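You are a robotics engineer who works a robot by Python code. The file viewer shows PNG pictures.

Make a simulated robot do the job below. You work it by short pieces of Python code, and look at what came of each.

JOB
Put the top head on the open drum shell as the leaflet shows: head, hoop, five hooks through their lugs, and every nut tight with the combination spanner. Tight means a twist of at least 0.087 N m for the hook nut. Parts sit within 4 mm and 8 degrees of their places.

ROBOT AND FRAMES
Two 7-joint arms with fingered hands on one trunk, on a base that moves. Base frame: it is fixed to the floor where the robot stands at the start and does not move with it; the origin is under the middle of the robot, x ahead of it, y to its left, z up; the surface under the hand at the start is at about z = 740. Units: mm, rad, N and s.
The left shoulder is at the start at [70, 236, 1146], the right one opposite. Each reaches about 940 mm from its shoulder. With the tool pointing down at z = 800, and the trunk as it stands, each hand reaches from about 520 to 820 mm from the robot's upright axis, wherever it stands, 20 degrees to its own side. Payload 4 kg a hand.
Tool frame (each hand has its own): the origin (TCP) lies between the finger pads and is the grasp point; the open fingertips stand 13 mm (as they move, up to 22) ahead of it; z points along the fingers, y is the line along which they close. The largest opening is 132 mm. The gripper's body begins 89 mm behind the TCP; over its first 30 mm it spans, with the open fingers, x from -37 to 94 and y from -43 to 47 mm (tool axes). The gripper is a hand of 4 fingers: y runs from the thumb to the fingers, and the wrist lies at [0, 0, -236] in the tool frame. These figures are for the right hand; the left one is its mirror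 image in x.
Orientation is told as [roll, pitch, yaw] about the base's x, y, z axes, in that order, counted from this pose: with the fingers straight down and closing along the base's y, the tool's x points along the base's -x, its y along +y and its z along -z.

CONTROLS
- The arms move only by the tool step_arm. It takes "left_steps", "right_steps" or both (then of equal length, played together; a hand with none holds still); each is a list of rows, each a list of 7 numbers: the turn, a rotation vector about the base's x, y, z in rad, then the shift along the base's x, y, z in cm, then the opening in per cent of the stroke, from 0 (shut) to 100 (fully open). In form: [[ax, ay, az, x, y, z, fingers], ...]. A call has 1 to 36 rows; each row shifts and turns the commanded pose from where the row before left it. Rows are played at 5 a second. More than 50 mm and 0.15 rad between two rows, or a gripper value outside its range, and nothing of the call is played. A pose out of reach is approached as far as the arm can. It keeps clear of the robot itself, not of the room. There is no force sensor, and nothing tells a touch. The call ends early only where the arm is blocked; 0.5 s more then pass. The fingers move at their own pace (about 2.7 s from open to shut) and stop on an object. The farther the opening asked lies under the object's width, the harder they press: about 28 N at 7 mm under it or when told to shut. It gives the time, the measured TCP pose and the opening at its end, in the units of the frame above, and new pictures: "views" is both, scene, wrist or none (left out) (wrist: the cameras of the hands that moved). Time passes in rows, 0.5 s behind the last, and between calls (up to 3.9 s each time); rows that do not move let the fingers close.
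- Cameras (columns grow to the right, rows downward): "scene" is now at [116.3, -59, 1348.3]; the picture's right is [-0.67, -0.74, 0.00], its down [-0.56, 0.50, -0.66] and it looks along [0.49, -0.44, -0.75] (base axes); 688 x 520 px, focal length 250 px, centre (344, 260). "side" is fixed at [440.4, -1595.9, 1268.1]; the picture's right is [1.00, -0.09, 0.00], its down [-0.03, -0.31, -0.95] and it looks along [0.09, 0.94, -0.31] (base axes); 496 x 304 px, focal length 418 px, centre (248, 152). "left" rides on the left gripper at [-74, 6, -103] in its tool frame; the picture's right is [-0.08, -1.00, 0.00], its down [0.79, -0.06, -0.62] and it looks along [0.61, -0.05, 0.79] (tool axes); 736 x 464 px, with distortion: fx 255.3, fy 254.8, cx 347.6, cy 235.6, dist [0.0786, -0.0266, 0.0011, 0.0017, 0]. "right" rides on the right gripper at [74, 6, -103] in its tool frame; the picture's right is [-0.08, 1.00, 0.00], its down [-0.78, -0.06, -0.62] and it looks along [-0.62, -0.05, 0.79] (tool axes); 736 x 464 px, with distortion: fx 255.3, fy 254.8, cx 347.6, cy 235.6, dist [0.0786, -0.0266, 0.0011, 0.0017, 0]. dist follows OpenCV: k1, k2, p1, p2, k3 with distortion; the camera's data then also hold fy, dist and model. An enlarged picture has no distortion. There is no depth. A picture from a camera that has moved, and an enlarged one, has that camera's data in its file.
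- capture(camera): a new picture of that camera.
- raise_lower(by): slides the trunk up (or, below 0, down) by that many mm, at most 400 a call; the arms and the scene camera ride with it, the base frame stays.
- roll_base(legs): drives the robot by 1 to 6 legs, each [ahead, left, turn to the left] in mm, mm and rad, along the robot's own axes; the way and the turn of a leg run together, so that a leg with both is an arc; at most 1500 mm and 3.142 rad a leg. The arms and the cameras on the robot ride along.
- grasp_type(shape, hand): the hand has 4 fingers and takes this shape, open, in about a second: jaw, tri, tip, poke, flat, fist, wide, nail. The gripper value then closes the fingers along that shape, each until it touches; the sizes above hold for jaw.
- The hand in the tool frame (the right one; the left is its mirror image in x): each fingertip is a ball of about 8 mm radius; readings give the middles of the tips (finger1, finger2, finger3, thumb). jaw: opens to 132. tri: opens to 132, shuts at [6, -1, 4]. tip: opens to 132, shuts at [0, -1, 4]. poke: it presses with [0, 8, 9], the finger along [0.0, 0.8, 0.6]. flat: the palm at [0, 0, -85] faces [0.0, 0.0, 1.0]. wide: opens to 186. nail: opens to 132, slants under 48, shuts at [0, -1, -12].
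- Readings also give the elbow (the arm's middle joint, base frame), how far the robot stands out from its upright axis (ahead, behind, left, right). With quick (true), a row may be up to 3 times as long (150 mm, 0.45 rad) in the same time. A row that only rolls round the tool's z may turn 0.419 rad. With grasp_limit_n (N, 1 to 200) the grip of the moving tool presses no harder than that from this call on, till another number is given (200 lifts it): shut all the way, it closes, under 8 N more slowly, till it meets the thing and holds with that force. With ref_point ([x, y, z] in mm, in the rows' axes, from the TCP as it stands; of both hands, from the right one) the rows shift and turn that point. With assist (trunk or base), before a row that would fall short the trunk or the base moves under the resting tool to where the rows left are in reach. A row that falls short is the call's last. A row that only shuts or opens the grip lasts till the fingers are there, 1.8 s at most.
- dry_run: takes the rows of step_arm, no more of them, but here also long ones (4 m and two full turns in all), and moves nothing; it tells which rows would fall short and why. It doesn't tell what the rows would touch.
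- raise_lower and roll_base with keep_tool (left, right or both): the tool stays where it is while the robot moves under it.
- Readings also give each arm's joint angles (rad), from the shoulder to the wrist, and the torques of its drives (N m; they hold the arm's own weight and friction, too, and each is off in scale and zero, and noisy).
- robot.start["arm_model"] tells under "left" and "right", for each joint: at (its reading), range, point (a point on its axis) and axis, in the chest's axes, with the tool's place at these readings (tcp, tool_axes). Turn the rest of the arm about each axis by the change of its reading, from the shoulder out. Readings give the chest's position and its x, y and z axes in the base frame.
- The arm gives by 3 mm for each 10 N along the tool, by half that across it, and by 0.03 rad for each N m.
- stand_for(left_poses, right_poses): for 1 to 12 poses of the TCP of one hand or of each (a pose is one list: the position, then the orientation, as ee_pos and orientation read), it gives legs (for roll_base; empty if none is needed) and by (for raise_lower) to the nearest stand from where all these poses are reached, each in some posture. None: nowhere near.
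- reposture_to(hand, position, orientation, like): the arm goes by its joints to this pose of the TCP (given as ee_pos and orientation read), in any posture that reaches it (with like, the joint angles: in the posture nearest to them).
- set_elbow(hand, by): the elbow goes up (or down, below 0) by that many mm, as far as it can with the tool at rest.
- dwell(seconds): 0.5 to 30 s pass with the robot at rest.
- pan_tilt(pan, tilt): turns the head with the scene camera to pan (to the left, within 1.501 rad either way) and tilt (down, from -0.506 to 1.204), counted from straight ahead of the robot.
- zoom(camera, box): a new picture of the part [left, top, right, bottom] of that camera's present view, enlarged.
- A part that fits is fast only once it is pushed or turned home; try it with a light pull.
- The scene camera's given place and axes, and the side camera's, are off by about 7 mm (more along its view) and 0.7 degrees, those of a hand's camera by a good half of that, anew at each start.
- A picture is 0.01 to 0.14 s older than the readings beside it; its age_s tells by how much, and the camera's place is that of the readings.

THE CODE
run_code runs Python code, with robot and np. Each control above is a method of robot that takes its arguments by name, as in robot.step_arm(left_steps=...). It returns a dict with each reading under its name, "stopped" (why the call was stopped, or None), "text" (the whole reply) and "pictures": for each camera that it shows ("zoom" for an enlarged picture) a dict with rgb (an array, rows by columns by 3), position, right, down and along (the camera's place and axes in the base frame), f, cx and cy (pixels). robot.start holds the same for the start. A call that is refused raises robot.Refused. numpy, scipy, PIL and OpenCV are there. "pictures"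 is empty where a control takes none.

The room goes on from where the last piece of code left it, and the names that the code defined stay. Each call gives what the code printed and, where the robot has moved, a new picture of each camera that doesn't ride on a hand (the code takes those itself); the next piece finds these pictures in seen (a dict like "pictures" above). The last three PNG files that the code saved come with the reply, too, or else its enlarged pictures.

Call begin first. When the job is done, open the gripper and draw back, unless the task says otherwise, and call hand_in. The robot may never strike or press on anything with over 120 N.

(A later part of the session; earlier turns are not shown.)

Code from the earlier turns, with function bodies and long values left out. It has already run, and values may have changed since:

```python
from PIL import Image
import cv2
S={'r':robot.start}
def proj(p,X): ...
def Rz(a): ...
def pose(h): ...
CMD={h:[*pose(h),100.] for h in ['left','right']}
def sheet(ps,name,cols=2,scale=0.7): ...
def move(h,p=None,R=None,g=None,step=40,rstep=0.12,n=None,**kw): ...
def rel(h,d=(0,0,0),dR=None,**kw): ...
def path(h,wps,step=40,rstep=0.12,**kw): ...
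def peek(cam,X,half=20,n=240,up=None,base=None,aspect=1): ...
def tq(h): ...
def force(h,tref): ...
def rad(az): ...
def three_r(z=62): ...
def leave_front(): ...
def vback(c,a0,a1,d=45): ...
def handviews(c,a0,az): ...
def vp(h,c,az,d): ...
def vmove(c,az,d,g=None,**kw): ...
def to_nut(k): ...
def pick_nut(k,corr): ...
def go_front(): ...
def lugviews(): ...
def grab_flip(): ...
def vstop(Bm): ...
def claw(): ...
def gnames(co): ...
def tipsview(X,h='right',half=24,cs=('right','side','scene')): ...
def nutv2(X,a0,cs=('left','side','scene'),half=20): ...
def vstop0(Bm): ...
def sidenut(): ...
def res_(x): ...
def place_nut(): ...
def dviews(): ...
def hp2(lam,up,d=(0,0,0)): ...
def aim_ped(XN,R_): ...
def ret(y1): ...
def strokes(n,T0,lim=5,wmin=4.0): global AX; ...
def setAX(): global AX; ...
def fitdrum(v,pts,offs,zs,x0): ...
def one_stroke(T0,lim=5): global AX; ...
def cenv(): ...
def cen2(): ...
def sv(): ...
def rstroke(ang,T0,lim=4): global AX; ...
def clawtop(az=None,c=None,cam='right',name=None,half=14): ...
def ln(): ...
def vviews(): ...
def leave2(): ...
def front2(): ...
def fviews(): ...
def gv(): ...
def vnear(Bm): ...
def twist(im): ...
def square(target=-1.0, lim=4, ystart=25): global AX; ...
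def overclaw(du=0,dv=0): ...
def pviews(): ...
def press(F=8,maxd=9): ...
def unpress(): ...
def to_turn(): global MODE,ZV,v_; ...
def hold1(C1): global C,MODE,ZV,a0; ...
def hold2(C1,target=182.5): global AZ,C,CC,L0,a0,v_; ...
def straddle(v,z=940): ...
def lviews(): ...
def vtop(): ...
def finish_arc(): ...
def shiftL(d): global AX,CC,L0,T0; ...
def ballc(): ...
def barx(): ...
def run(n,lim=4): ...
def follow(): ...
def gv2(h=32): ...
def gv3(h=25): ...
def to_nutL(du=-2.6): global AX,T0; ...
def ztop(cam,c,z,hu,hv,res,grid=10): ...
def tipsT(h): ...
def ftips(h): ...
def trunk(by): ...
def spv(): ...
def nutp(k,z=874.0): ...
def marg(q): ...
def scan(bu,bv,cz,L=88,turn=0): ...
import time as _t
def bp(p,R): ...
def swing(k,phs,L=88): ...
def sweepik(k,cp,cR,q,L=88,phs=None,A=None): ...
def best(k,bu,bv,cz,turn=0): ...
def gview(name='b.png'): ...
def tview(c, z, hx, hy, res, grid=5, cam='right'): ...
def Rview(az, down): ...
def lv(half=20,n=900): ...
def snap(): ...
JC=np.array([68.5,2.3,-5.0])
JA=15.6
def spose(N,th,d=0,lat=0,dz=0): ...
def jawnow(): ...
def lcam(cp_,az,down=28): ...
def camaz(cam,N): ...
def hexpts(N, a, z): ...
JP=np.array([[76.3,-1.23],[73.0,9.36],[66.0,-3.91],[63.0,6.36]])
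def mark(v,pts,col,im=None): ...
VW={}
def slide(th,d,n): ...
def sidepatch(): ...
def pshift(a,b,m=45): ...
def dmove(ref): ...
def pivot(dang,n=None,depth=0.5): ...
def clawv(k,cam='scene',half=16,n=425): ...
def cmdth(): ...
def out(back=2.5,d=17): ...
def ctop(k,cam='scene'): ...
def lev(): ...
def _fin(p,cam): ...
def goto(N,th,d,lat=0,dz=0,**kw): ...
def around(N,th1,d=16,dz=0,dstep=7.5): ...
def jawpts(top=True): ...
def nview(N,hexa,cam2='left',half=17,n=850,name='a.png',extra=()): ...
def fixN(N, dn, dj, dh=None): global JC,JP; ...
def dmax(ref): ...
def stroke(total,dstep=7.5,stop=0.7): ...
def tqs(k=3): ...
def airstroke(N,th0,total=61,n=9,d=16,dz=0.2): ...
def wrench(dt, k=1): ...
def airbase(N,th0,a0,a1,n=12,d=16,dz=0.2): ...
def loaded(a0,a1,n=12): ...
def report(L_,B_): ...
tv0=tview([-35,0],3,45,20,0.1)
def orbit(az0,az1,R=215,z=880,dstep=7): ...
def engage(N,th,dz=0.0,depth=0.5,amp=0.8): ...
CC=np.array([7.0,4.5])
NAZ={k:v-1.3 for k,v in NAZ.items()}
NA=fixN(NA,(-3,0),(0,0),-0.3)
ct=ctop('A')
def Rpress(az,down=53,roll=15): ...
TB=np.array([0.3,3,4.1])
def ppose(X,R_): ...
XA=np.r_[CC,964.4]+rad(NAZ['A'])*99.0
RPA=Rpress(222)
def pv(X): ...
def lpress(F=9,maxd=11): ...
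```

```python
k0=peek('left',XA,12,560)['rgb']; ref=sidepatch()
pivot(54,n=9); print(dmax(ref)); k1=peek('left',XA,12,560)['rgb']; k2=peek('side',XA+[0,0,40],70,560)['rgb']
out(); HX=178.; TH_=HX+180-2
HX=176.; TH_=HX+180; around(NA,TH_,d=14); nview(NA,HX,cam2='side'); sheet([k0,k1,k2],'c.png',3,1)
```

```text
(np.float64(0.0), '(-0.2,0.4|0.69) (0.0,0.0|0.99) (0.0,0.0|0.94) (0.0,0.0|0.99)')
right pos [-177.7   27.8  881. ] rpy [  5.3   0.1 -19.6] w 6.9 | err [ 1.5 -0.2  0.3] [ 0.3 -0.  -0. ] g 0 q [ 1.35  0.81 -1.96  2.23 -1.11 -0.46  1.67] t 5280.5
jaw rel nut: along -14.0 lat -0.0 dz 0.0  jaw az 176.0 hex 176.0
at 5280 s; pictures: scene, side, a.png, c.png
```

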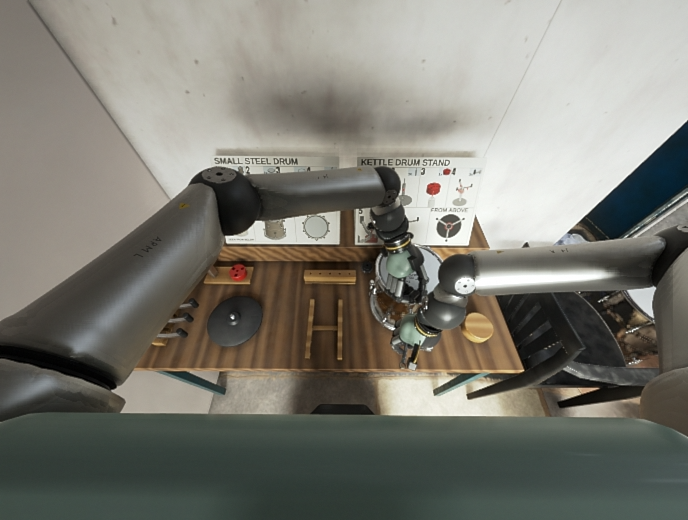

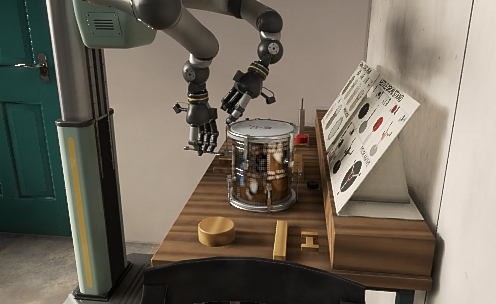

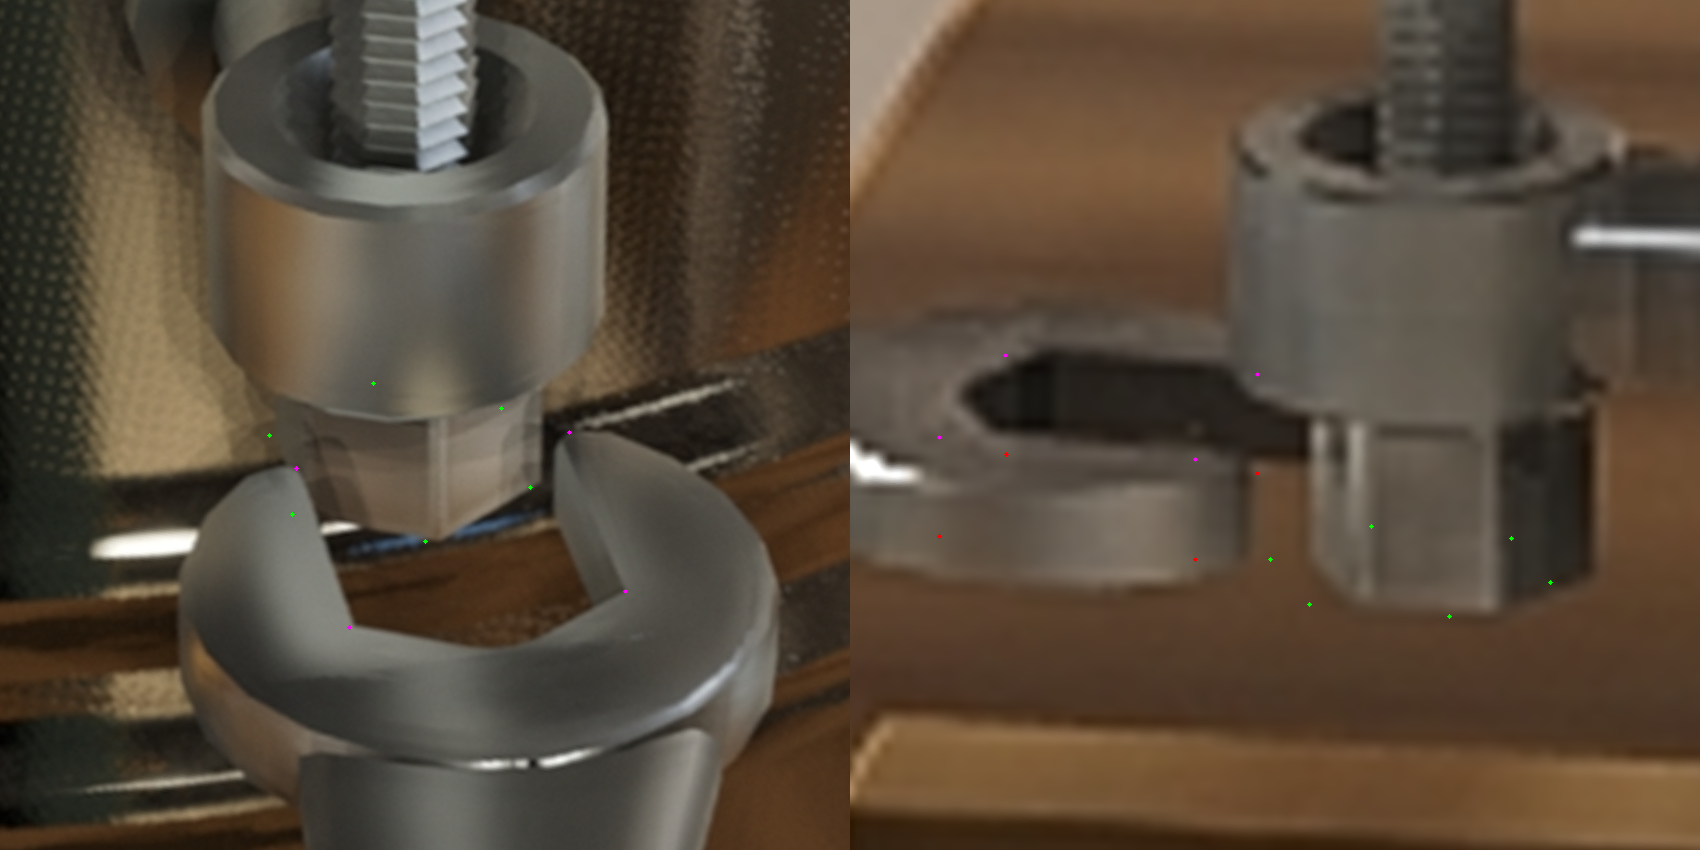

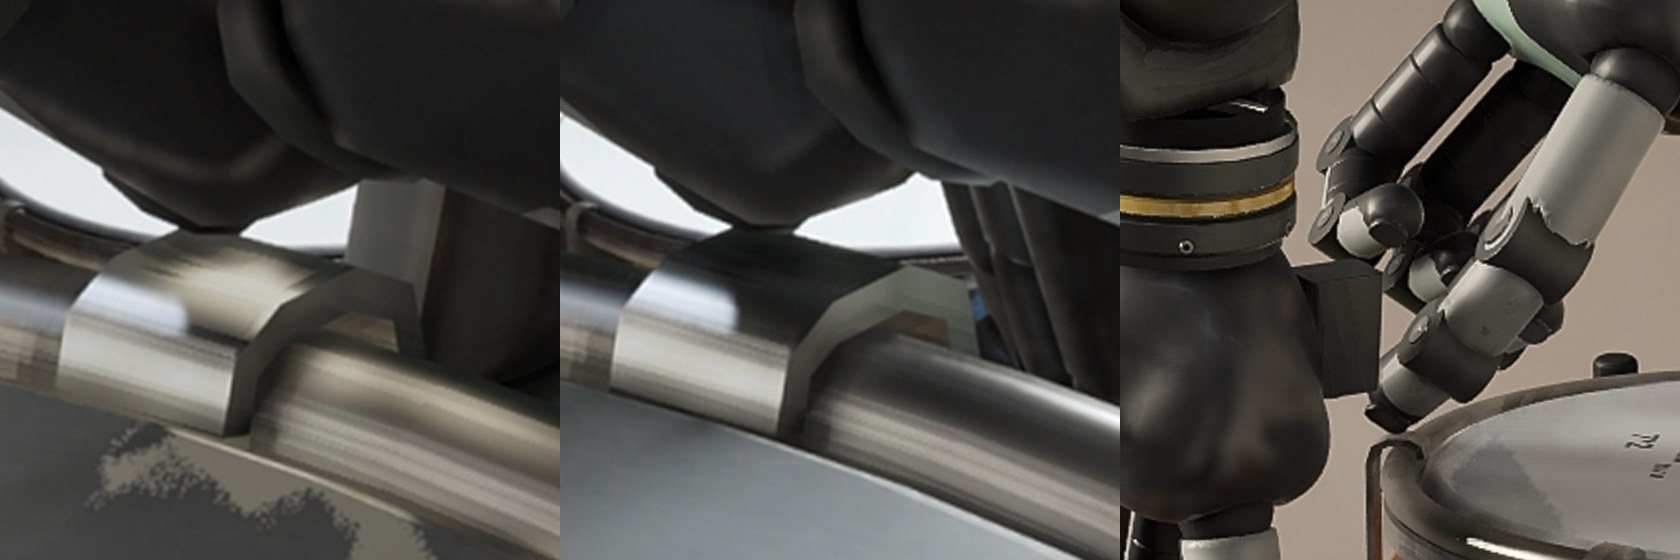

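```python
JPOLY=[[(296,468),(262,473),(218,511),(190,556),(181,600)],[(569,432),(610,434),(668,455),(725,497),(762,545),(777,595)],[(301,478),(349,628),(445,646),(520,648),(625,591),(574,445)],[(345,745),(440,762),(520,765),(620,748)],[(303,765),(307,820)],[(724,770),(714,820)]]
def dens(polys,step=4):
    P_=[];N_=[]
    for pl in polys:
        pl=np.array(pl,float)
        for a,b in zip(pl[:-1],pl[1:]):
            L=np.linalg.norm(b-a); t=(b-a)/L
            for s in np.arange(2,L-1,step): P_.append(a+t*s); N_.append([-t[1],t[0]])
    return np.array(P_),np.array(N_)
def grads(im):
    g=cv2.GaussianBlur(np.sqrt(im.astype(np.float32)+8),(0,0),2.0); return cv2.Sobel(g,cv2.CV_32F,1,0,ksize=3),cv2.Sobel(g,cv2.CV_32F,0,1,ksize=3)
def escore(G,P_,N_,rx,ry,st=2):
    gx,gy=G; H,W=gx.shape[:2]; xs=np.arange(-rx,rx+1,st); ys=np.arange(-ry,ry+1,st)
    X=np.clip(np.round(P_[:,0])[None,None]+xs[None,:,None],0,W-1).astype(int); Y=np.clip(np.round(P_[:,1])[None,None]+ys[:,None,None],0,H-1).astype(int); X,Y=np.broadcast_arrays(X,Y)
    a=gx[Y,X];b=gy[Y,X]; gn=np.linalg.norm(a*N_[:,0,None]+b*N_[:,1,None],axis=-1); gt=np.linalg.norm(-a*N_[:,1,None]+b*N_[:,0,None],axis=-1)
    sc=np.sqrt(np.clip(gn-gt,0,2.5)).mean(-1); j,i=np.unravel_index(sc.argmax(),sc.shape); return (int(xs[i]),int(ys[j])),float(sc.max()),float(np.median(sc))
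def nutpoly(v,N,hexa):
    zb=N[2]-3.7; B=proj(v,hexpts(N,hexa,zb)); T_=proj(v,hexpts(N,hexa,zb+4.5)); T2=proj(v,hexpts(N,hexa,zb+2.5))
    return [[B[5],B[0],B[1]],[B[0],T_[0]],[B[1],T_[1]],[T2[5],T_[5]]]
def autofit(N,hexa,show='a.png',cam2=None,rn=60):
    J_,th_=jawnow(); c_=np.array(N)+0.4*(J_-N)+[0,0,2]; v=peek('right',c_,17,850); VW['right']=v; G=grads(v['rgb'])
    sh=proj(v,jawpts()).mean(0)-np.array([[296,468],[569,432],[349,628],[625,591]]).mean(0)
    P_,N_=dens([np.array(p)+sh for p in JPOLY]); dj,sj,mj=escore(G,P_,N_,70,50)
    best_=None
    for da in (-6,-3,0,3,6):
        Q_,M_=dens(nutpoly(v,N,hexa+da),3); dn,sn,mn=escore(G,Q_,M_,rn,rn); sn-=0.004*abs(da)
        if best_ is None or sn>best_[1]: best_=(dn,sn,mn,da,Q_)
    dn,sn,mn,da,Q_=best_; im=v['rgb'].copy()
    for p in (P_+dj)[::3]: cv2.circle(im,(int(p[0]),int(p[1])),1,(255,0,255),-1)
    for p in (Q_+dn)[::3]: cv2.circle(im,(int(p[0]),int(p[1])),1,(0,255,0),-1)
    print('fit jaw',dj,'%.2f/%.2f'%(sj,mj),'nut',dn,'%.2f/%.2f'%(sn,mn),'da',da)
    return dict(dj=dj,dn=dn,da=da,sj=sj-mj,sn=sn-mn,im=im)
t0_=_t.time(); f_=autofit(NA,HX); print(_t.time()-t0_); Image.fromarray(f_['im']).save('a.png')
```

```text
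fit jaw (-2, -2) 1.23/0.36 nut (8, -2) 1.23/0.36 da 3
2.9547042846679688
at 5280 s; pictures: a.png
```

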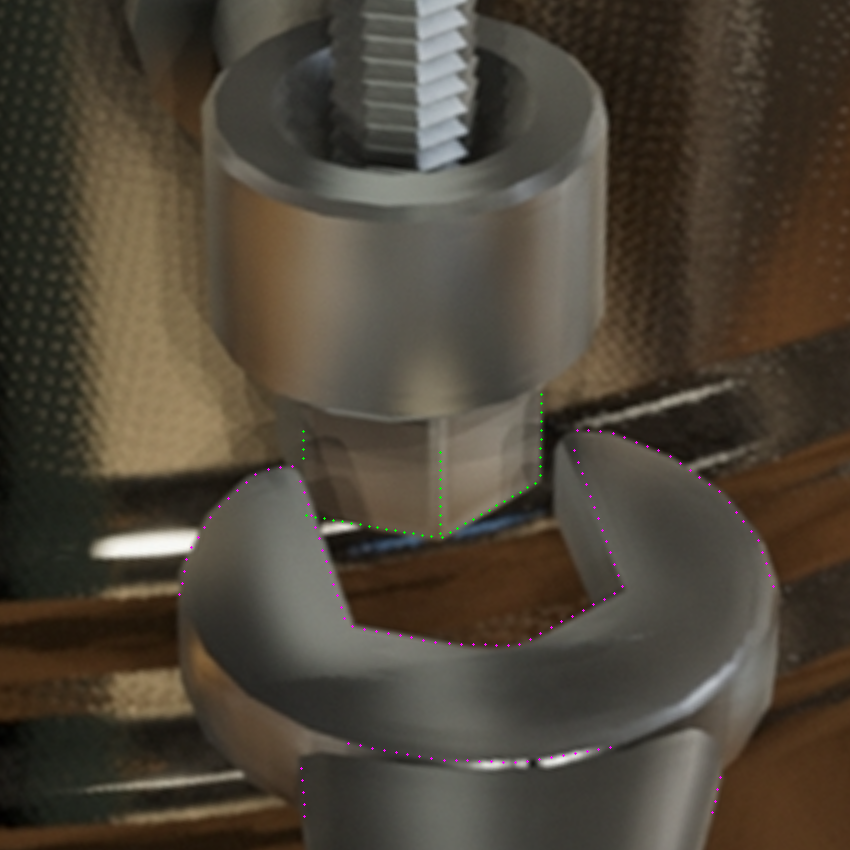

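```python
W=dict(N=NA,HX=HX,k='A',turned={'E':196,'A':10+27+52,'B':0,'C':0,'D':0})
def cycle(end,measure=True,dh=None,nm=8,span=20,leave=True,fit=True):
    N,HX_=W['N'],W['HX']; th=HX_+180; tot=end-HX_; ims=[]
    if measure: span=min(span,tot-6); B_=airbase(N,th,tot-span,tot,n=nm,d=14,dz=0)
    if fit:
        f=autofit(N,HX_); ims.append(cv2.resize(f['im'],(600,600)))
        if f['sj']<0.4 or f['sn']<0.4 or abs(f['da'])>=6: print('POOR FIT'); sheet(ims,'b.png',3,1); return None
        N=fixN(N,f['dn'],f['dj'],dh); W['N']=N
    if not engage(N,th): sheet(ims+nview(N,HX_,cam2=CAM2,n=600,name=None),'b.png',3,1); return None
    ref=sidepatch(); w=None
    if measure:
        pivot(tot-span,n=max(1,int((tot-span)/6))); L_=[]; done=tot-span
        for i in range(nm):
            pivot(span/nm,n=1); done+=span/nm; L_.append(tq('right'))
            if i%2==1 and dmax(ref)[0]>1.0: print('DRUM MOVED'); break
        w=report(np.array(L_),B_[:len(L_)])
    else: pivot(tot,n=int(tot/6)); done=tot
    print('drum',dmax(ref)[1]); ims+=nview(N,HX_+done-2,cam2=CAM2,n=600,name=None); W['turned'][W['k']]+=done-1.5; print(W['turned'])
    W['HX']=HX_+done-1.5-60
    if leave: out(); around(N,W['HX']+180,d=14)
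    sheet(ims,'b.png',3,1); return w
CAM2='side'
cycle(238); sheet([k0,peek('left',XA,12,560),peek('side',XA,14,560)],'c.png',3,1)
```

```text
Traceback (most recent call last):
  File "code558", line 4, in cycle
    if measure: span=min(span,tot-6); B_=airbase(N,th,tot-span,tot,n=nm,d=14,dz=0)
                                         ~~~~~~~^^^^^^^^^^^^^^^^^^^^^^^^^^^^^^^^^^
  File "code545", line 9, in airbase
    path('right',[(*spose(N,th0+a0*(j+1)/3,d,0,dz),None,1) for j in range(3)],q=True); o=[]
    ~~~~^^^^^^^^^^^^^^^^^^^^^^^^^^^^^^^^^^^^^^^^^^^^^^^^^^^^^^^^^^^^^^^^^^^^^^^^^^^^^
  File "code15", line 33, in path
    return play({h:rows},{h:st},**kw)
  File "code15", line 14, in play
    r=upd(robot.step_arm(**args,**kw))
          ~~~~~~~~~~~~~~^^^^^^^^^^^^^
Refused: row 1 steps farther than a row can; nothing moved
at 5280 s; pictures: scene, side
```

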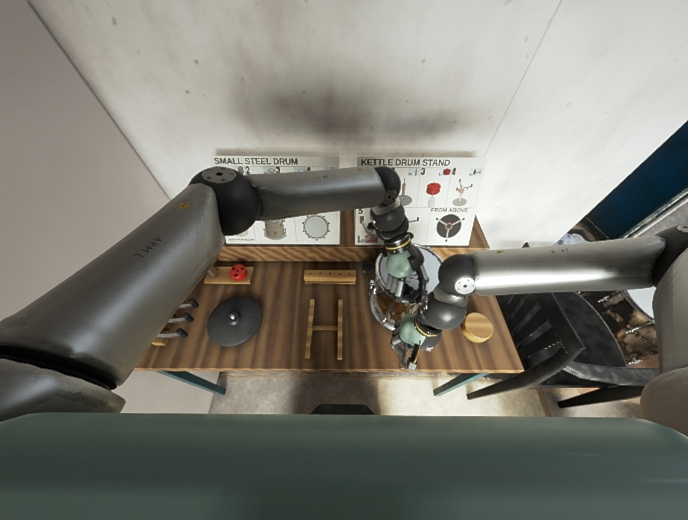

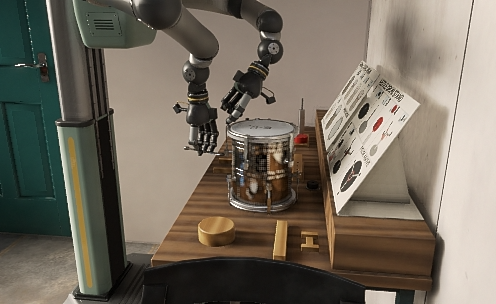

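```python
def airbase(N,th0,a0,a1,n=12,d=16,dz=0.2):
    m=max(1,int(np.ceil(a0/7))); path('right',[(*spose(N,th0+a0*(j+1)/m,d,0,dz),None,1) for j in range(m)],q=True); o=[]
    for i in range(n): path('right',[(*spose(N,th0+a0+(a1-a0)*(i+1)/n,d,0,dz),None,1)],q=True); o.append(tq('right'))
    m=int(np.ceil(a1/7.5)); path('right',[(*spose(N,th0+a1*(1-(j+1)/m),d,0,dz),None,1) for j in range(m)],q=True); return np.array(o)
cycle(238); sheet([k0,peek('left',XA,12,560),peek('side',XA,14,560)],'c.png',3,1)
```

```text
fit jaw (-12, 6) 1.30/0.35 nut (12, -10) 1.18/0.33 da 0
dN [ 0.5 -0.7  0. ] dJ [ 0.   0.5 -0.3] JC [69.   2.8 -7.2] -> jaw rel nut [-14.5   1.1  -0.3]
in: (0.4,0.0|0.79) (0.2,0.0|0.98) (0.2,0.0|0.96) (0.2,0.0|0.98)
F [5.63 2.8  0.29] tilt [0.03  0.072] TWIST 0.161 +- 0.021 | dt [ 3.108 -1.225  2.829 -1.284  1.622 -0.769 -0.03 ]
drum (0.0,0.0|0.49) (0.0,0.0|0.98) (0.0,0.0|0.96) (0.0,0.0|0.99)
jaw rel nut: along -0.5 lat 0.0 dz 0.0  jaw az 238.0 hex 236.0
{'E': 196, 'A': 149.5, 'B': 0, 'C': 0, 'D': 0}
right pos [-176.1   26.9  882. ] rpy [  5.3   0.1 -19.1] w 6.8 | err [2.8 0.7 1. ] [ 0.3 -0.1  0. ] g 0 q [ 1.36  0.81 -1.96  2.24 -1.11 -0.45  1.67] t 5306.0
at 5306 s; pictures: scene, side, b.png, c.png
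```

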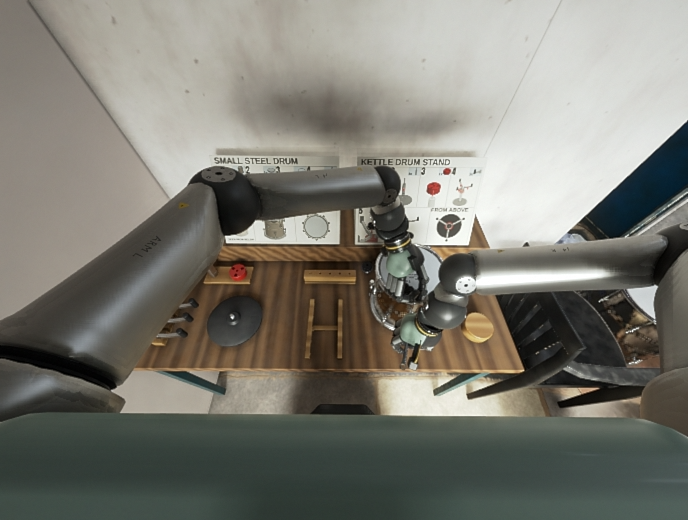

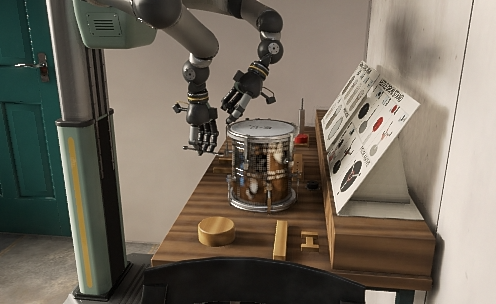

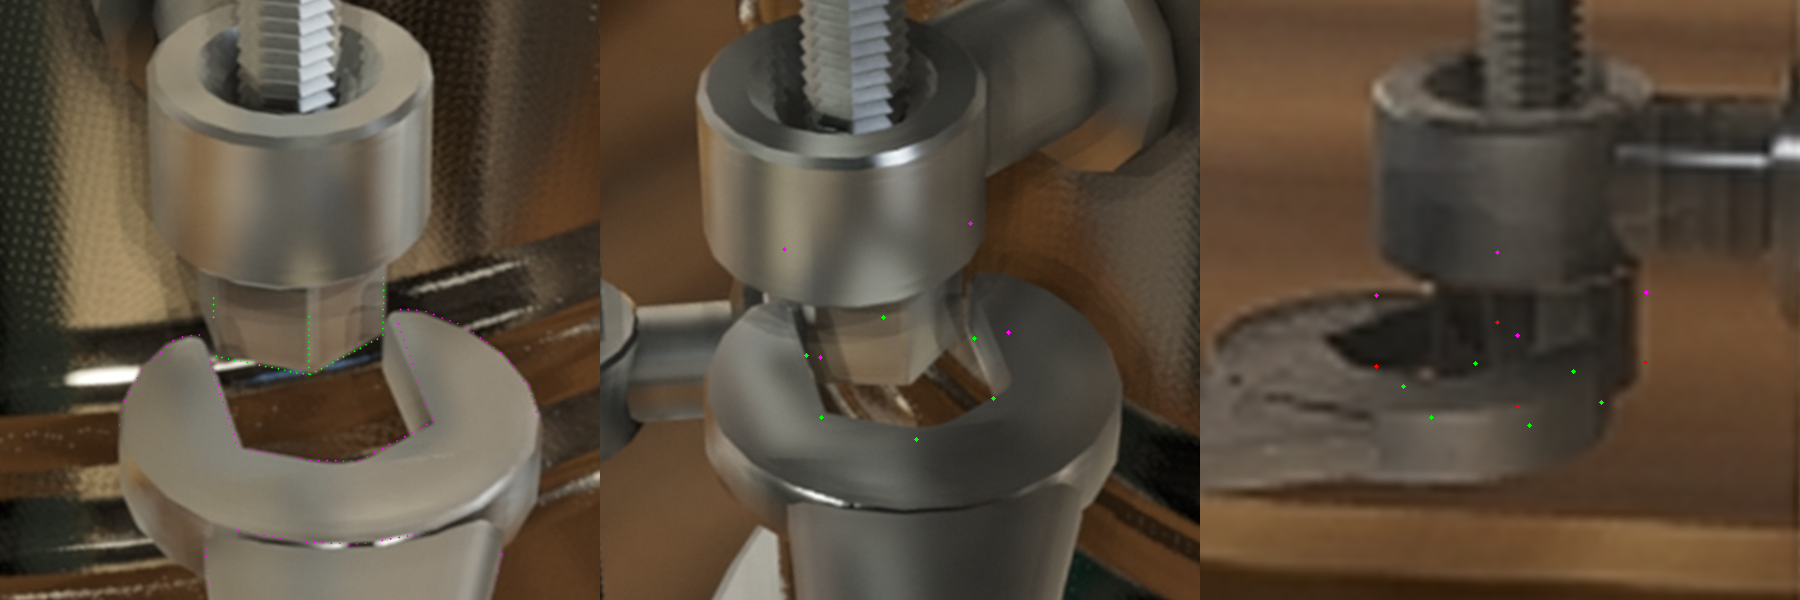

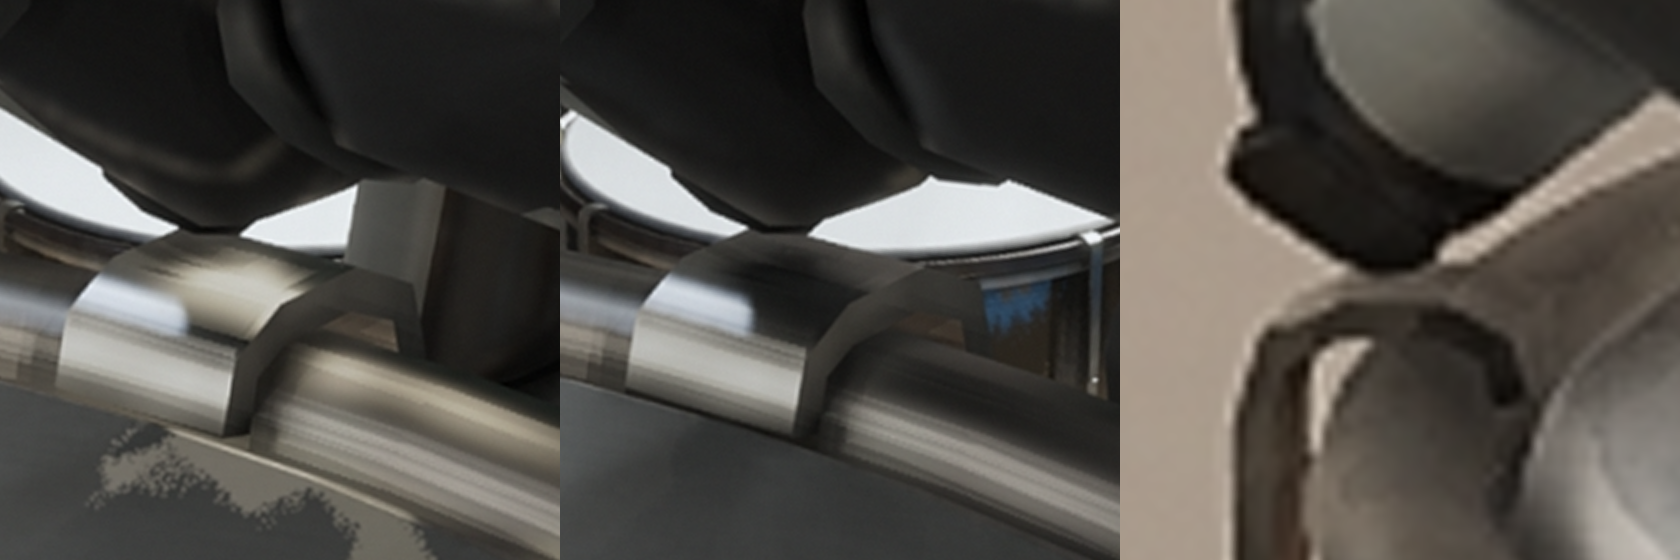

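```python
p_,yw=lev(); print(S['r']['right_fingertips'])
sheet([tview([-25,0],3,55,22,0.12),peek('side',p_+rad(yw)*10+[0,0,-5],35,450,aspect=2.4)],'a.png',2,1) if False else None
Image.fromarray(peek('side',p_+rad(yw)*10+[0,0,-5],35,600,aspect=2.6)['rgb']).save('a.png')
sheet([tv0,tview([-35,0],3,45,20,0.1)]+[cv2.resize(nview(W['N'],W['HX'],cam2='side',name=None)[0],(900,900))],'b.png',3,0.7)
```

```text
[[22.7, 7.5, 5.1], [0.1, 8.9, 5.1], [-23.0, 10.4, 5.4], [0.4, -14.9, 3.0]]
jaw rel nut: along -14.0 lat -0.0 dz 0.0  jaw az 176.5 hex 176.5
at 5306 s; pictures: a.png, b.png
```

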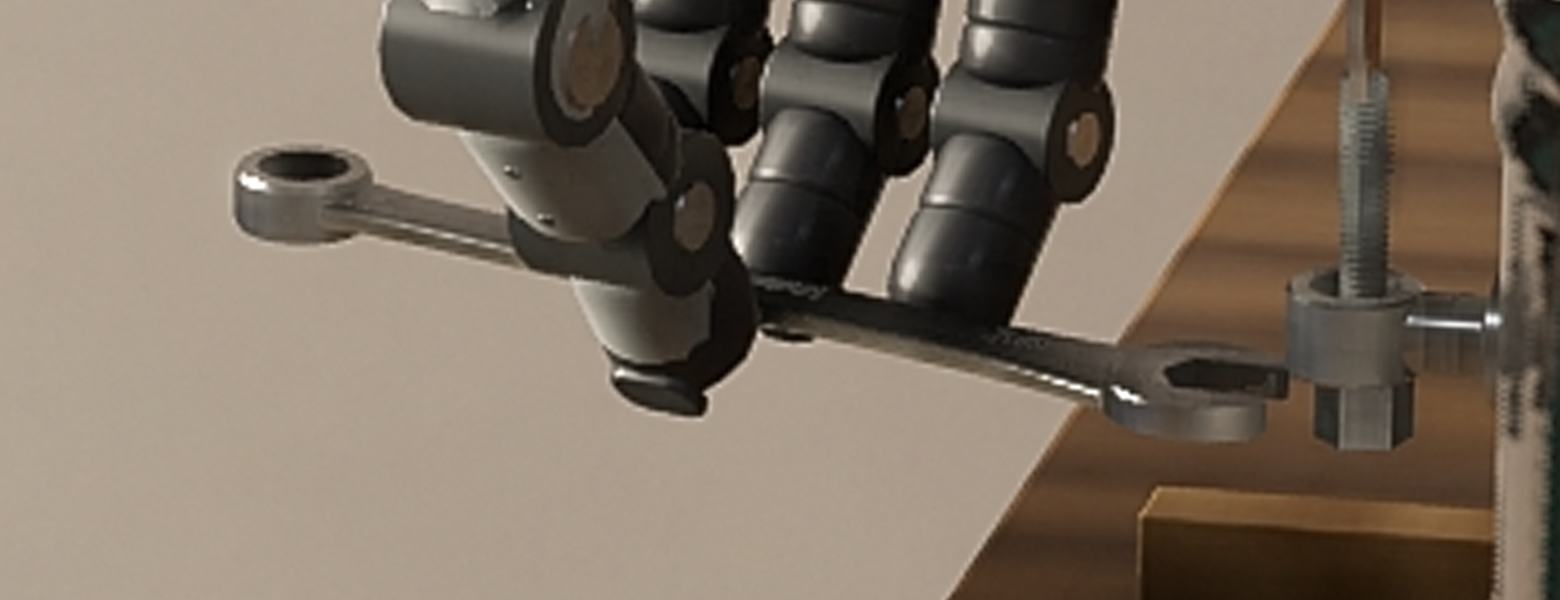

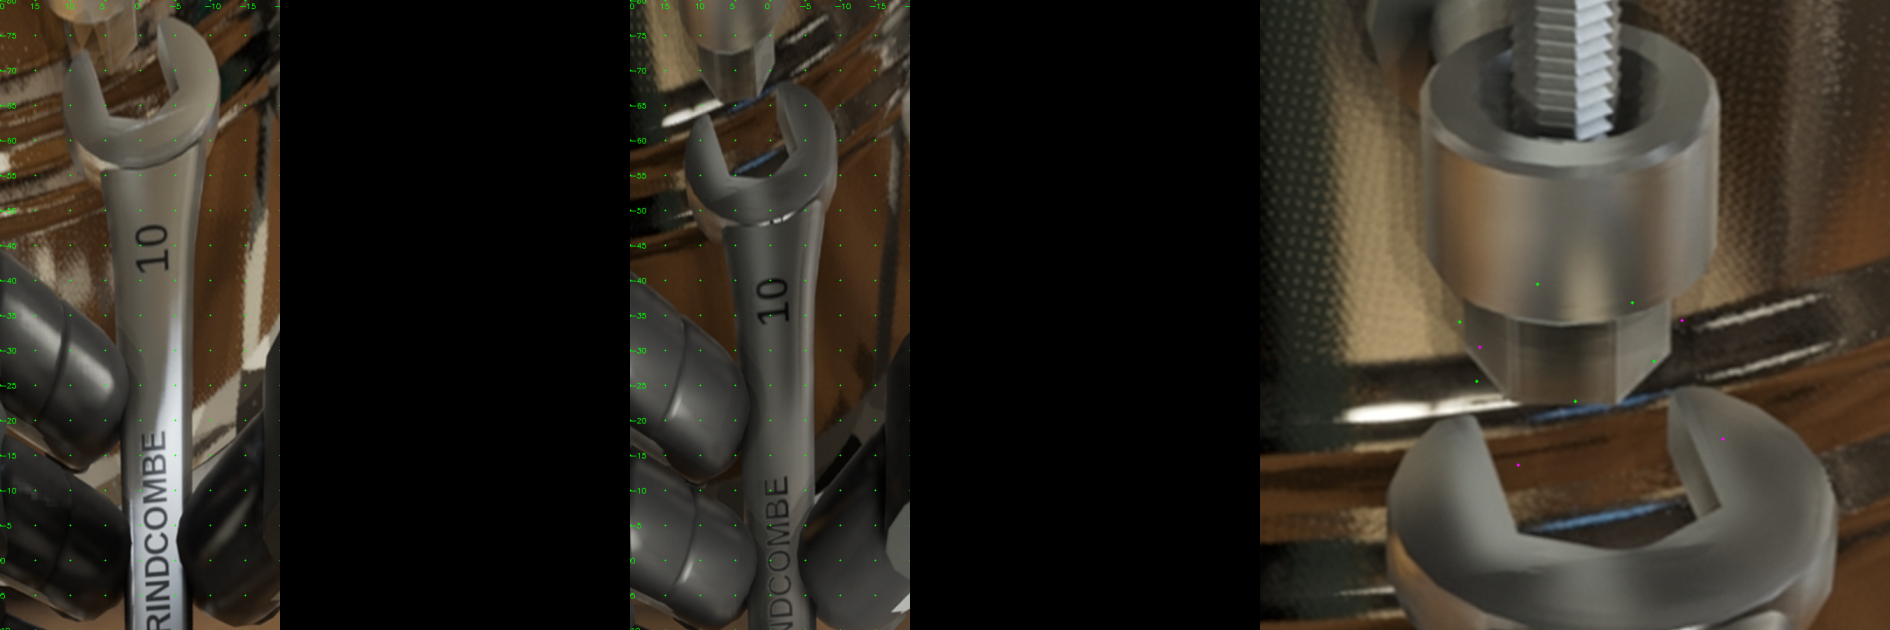

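```python
JP=JP+[-5,0.1]; JC=JC+[-5,0.1,-0.8]
def aim(N,HX_,d,dh=None):
    goto(N,HX_+180,d,n=2); f=autofit(N,HX_)
    if f['sj']<0.4 or f['sn']<0.4: print('POOR FIT'); return N,f,False
    return fixN(N,f['dn'],f['dj'],dh),f,True
def engage(N,th,depth=0.5,bias=0.0,fmax=3.0):
    # the tips meet the nut's corners at d=9.3; come in along the line of sight, so that an error in depth gives no error across
    k=np.tan(np.radians(JA-1.5)); lat=lambda d:bias-k*(d-9.3)
    goto(N,th,11.8,lat=lat(11.8),n=2); t0=tqs(2).mean(0); ref=sidepatch()
    path('right',[(*spose(N,th,d,lat(d)),None,1) for d in np.linspace(11.3,8,7)]+[(*spose(N,th,d,lat(8)*f_),None,1) for d,f_ in ((7.4,0.7),(6.8,0.4))],q=True)
    w,_=wrench(tqs(2).mean(0)-t0,1); fa=w[:3]@rad(th); m,s=dmax(ref); print('halfway: push %.1f side %.1f drum %.1f'%(fa,w[:3]@rad(th+90),m))
    if fa>fmax or m>0.7: goto(N,th,14,n=3); return False
    path('right',[(*spose(N,th,d,0),None,1) for d in np.linspace(5.7,depth,5)],q=True)
    w,_=wrench(tqs(2).mean(0)-t0,1); fa=w[:3]@rad(th); m,s=dmax(ref); print('in: push %.1f side %.1f drum %.1f'%(fa,w[:3]@rad(th+90),m))
    if fa>fmax+1.5 or m>1.5: goto(N,th,14,n=4); return False
    return True
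W['HX']=194.; W['turned']['A']=10+27+52+18
around(W['N'],W['HX']+180,d=14); N_,f_,ok=aim(W['N'],W['HX'],14); W['N']=N_
im_=nview(N_,W['HX'],cam2='side',name=None); sheet([f_['im'],im_[1]],'a.png',2,1)
```

```text
right pos [-174.3   -0.5  883.7] rpy [ 5.6  0.2 -1.5] w 6.8 | err [ 2.2 -1.5  1.9] [0.6 0.2 0.1] g 0 q [ 1.42  0.89 -2.    2.23 -1.08 -0.38  1.27] t 5307.0
fit jaw (8, -4) 1.35/0.37 nut (-28, 26) 1.13/0.41 da 0
dN [-1.8  1.   0. ] dJ [-0.  -0.3  0.2] JC [64.   2.6 -7.8] -> jaw rel nut [-12.6  -1.7   0.2]
jaw rel nut: along -12.6 lat -1.7 dz 0.2  jaw az 194.0 hex 194.0
at 5308 s; pictures: scene, side, a.png
```

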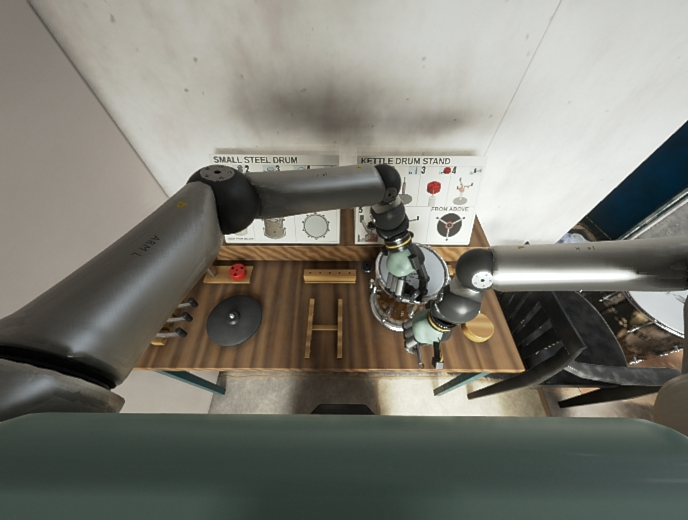

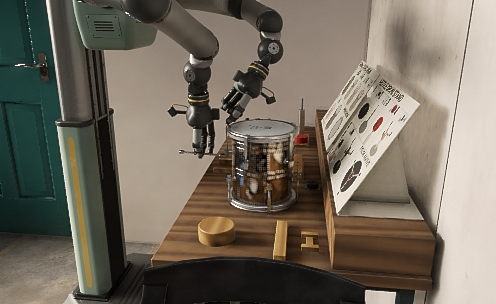

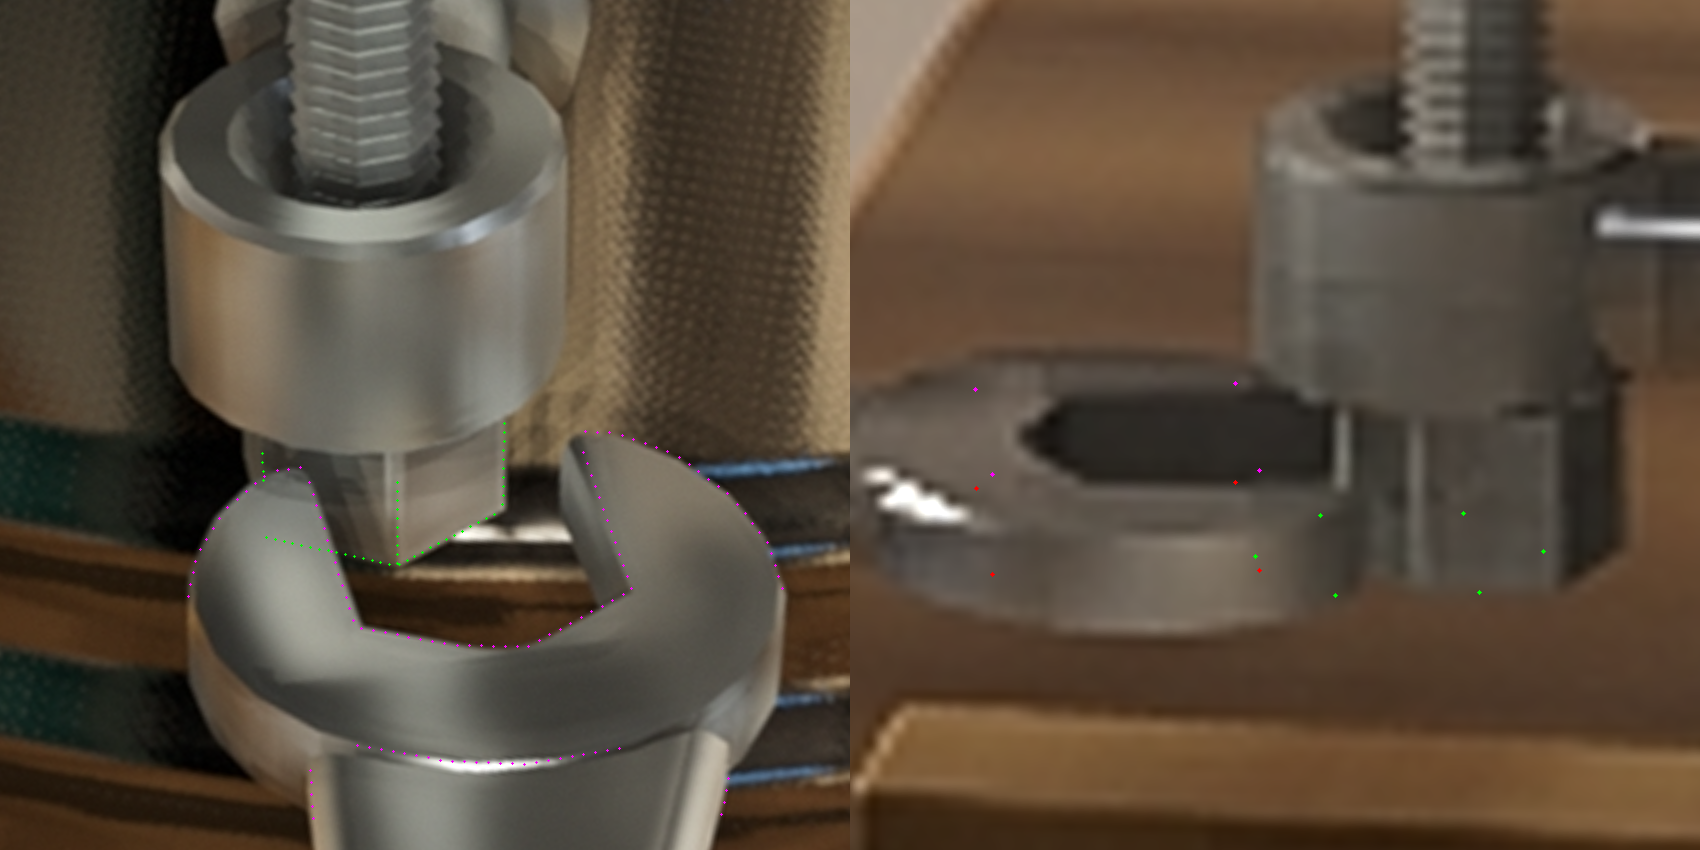

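```python
W['N']=W['N']+[0,0,0.55]+0.55*1.4*rad(camaz('right',W['N']))
N_,f_,ok=aim(W['N'],W['HX'],13); W['N']=N_
ok=ok and engage(N_,W['HX']+180); print(ok)
sheet([cv2.resize(f_['im'],(600,600))]+nview(N_,W['HX'],cam2='side',n=600,name=None),'a.png',3,1)
```

```text
fit jaw (-2, 2) 1.29/0.35 nut (-2, -14) 1.37/0.40 da 0
dN [0.9 0.1 0. ] dJ [-0.   0.1 -0.1] JC [64.   2.7 -7.9] -> jaw rel nut [-13.9   0.2  -0.1]
halfway: push -0.6 side -0.4 drum 0.0
in: push 0.4 side -1.1 drum 0.0
True
jaw rel nut: along -0.5 lat 0.0 dz 0.0  jaw az 194.0 hex 194.0
at 5314 s; pictures: scene, side, a.png
```

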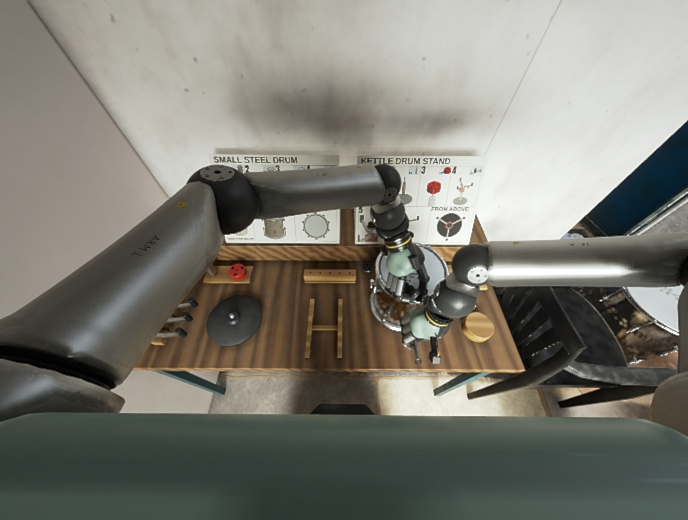

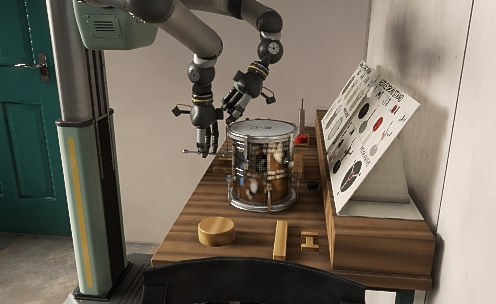

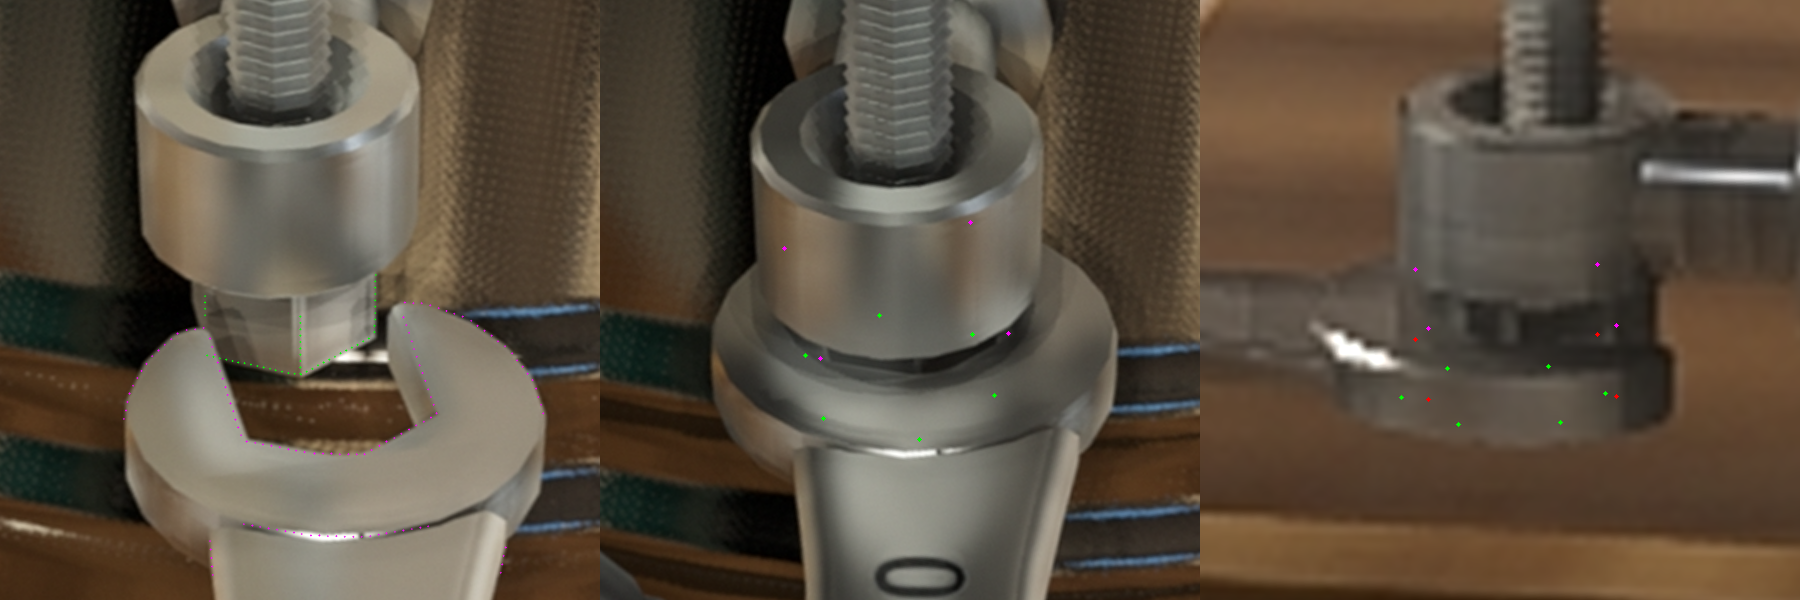

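```python
def turn(end,measure=True,nm=8,span=16,leave=True,ims=()):
    N,HX_=W['N'],W['HX']; th=HX_+180; tot=end-HX_; ims=list(ims); ref=sidepatch(); w=None; span=min(span,tot-5)
    if measure:
        pivot(tot-span,n=max(1,int(np.ceil((tot-span)/6)))); L_=[]; done=tot-span
        for i in range(nm):
            if i%2==0 and dmax(ref)[0]>1.0 and i>0: print('DRUM MOVED'); break
            pivot(span/nm,n=1); done+=span/nm; L_.append(tq('right'))
    else: pivot(tot,n=int(np.ceil(tot/6))); done=tot
    print('drum',dmax(ref)[1]); ims+=nview(N,HX_+done-2,cam2=CAM2,n=600,name=None); W['turned'][W['k']]+=done-1.5; print(W['turned'])
    out(d=15.5)
    if measure:
        path('right',[(*spose(N,th+a,16),None,1) for a in np.linspace(done-2.5,tot-span-4,5)[1:]]+[(*spose(N,th+tot-span,16),None,1)],q=True); B_=[]
        for i in range(len(L_)): path('right',[(*spose(N,th+tot-span+span/nm*(i+1),16),None,1)],q=True); B_.append(tq('right'))
        w=report(np.array(L_),np.array(B_)); W.setdefault('log',[]).append((W['k'],round(W['turned'][W['k']]),round(w[5],3)))
    W['HX']=HX_+done-1.5-60
    if leave: around(N,W['HX']+180,d=14)
    sheet(ims,'b.png',3,1); return w
def cycle(end,tries=2,**kw):
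    for t_ in range(tries):
        N_,f,ok=aim(W['N'],W['HX'],14)
        if ok and abs(f['da'])>=6: W['HX']+=f['da']*0.7; print('hex corrected')
        if ok: N_,f,ok=aim(N_,W['HX'],13)
        if not ok: sheet([f['im']],'b.png',1,1); return None
        W['N']=N_
        if engage(N_,W['HX']+180): return turn(end,ims=[cv2.resize(f['im'],(600,600))],**kw)
    print('NOT ENGAGED'); sheet(nview(W['N'],W['HX'],cam2=CAM2,name=None),'b.png',2,1)
turn(235); sheet([k0,peek('left',XA,12,560),peek('side',XA,14,560)],'c.png',3,1)
```

```text
drum (-0.2,0.0|0.66) (0.0,0.0|0.99) (0.0,0.0|0.94) (0.2,0.0|0.99)
jaw rel nut: along -0.5 lat 0.0 dz 0.0  jaw az 235.0 hex 233.0
{'E': 196, 'A': 146.5, 'B': 0, 'C': 0, 'D': 0}
F [ 2.7  -0.69  1.04] tilt [0.023 0.079] TWIST 0.100 +- 0.020 | dt [ 1.877 -0.003  1.1   -1.172  0.288 -0.524  0.044]
right pos [-171.3   29.2  883.3] rpy [  5.4   0.3 -22.2] w 6.4 | err [ 3.4 -0.6  1.1] [ 0.5  0.2 -0.1] g 0 q [ 1.35  0.81 -1.94  2.22 -1.12 -0.45  1.71] t 5329.6
at 5330 s; pictures: scene, side, b.png, c.png
```

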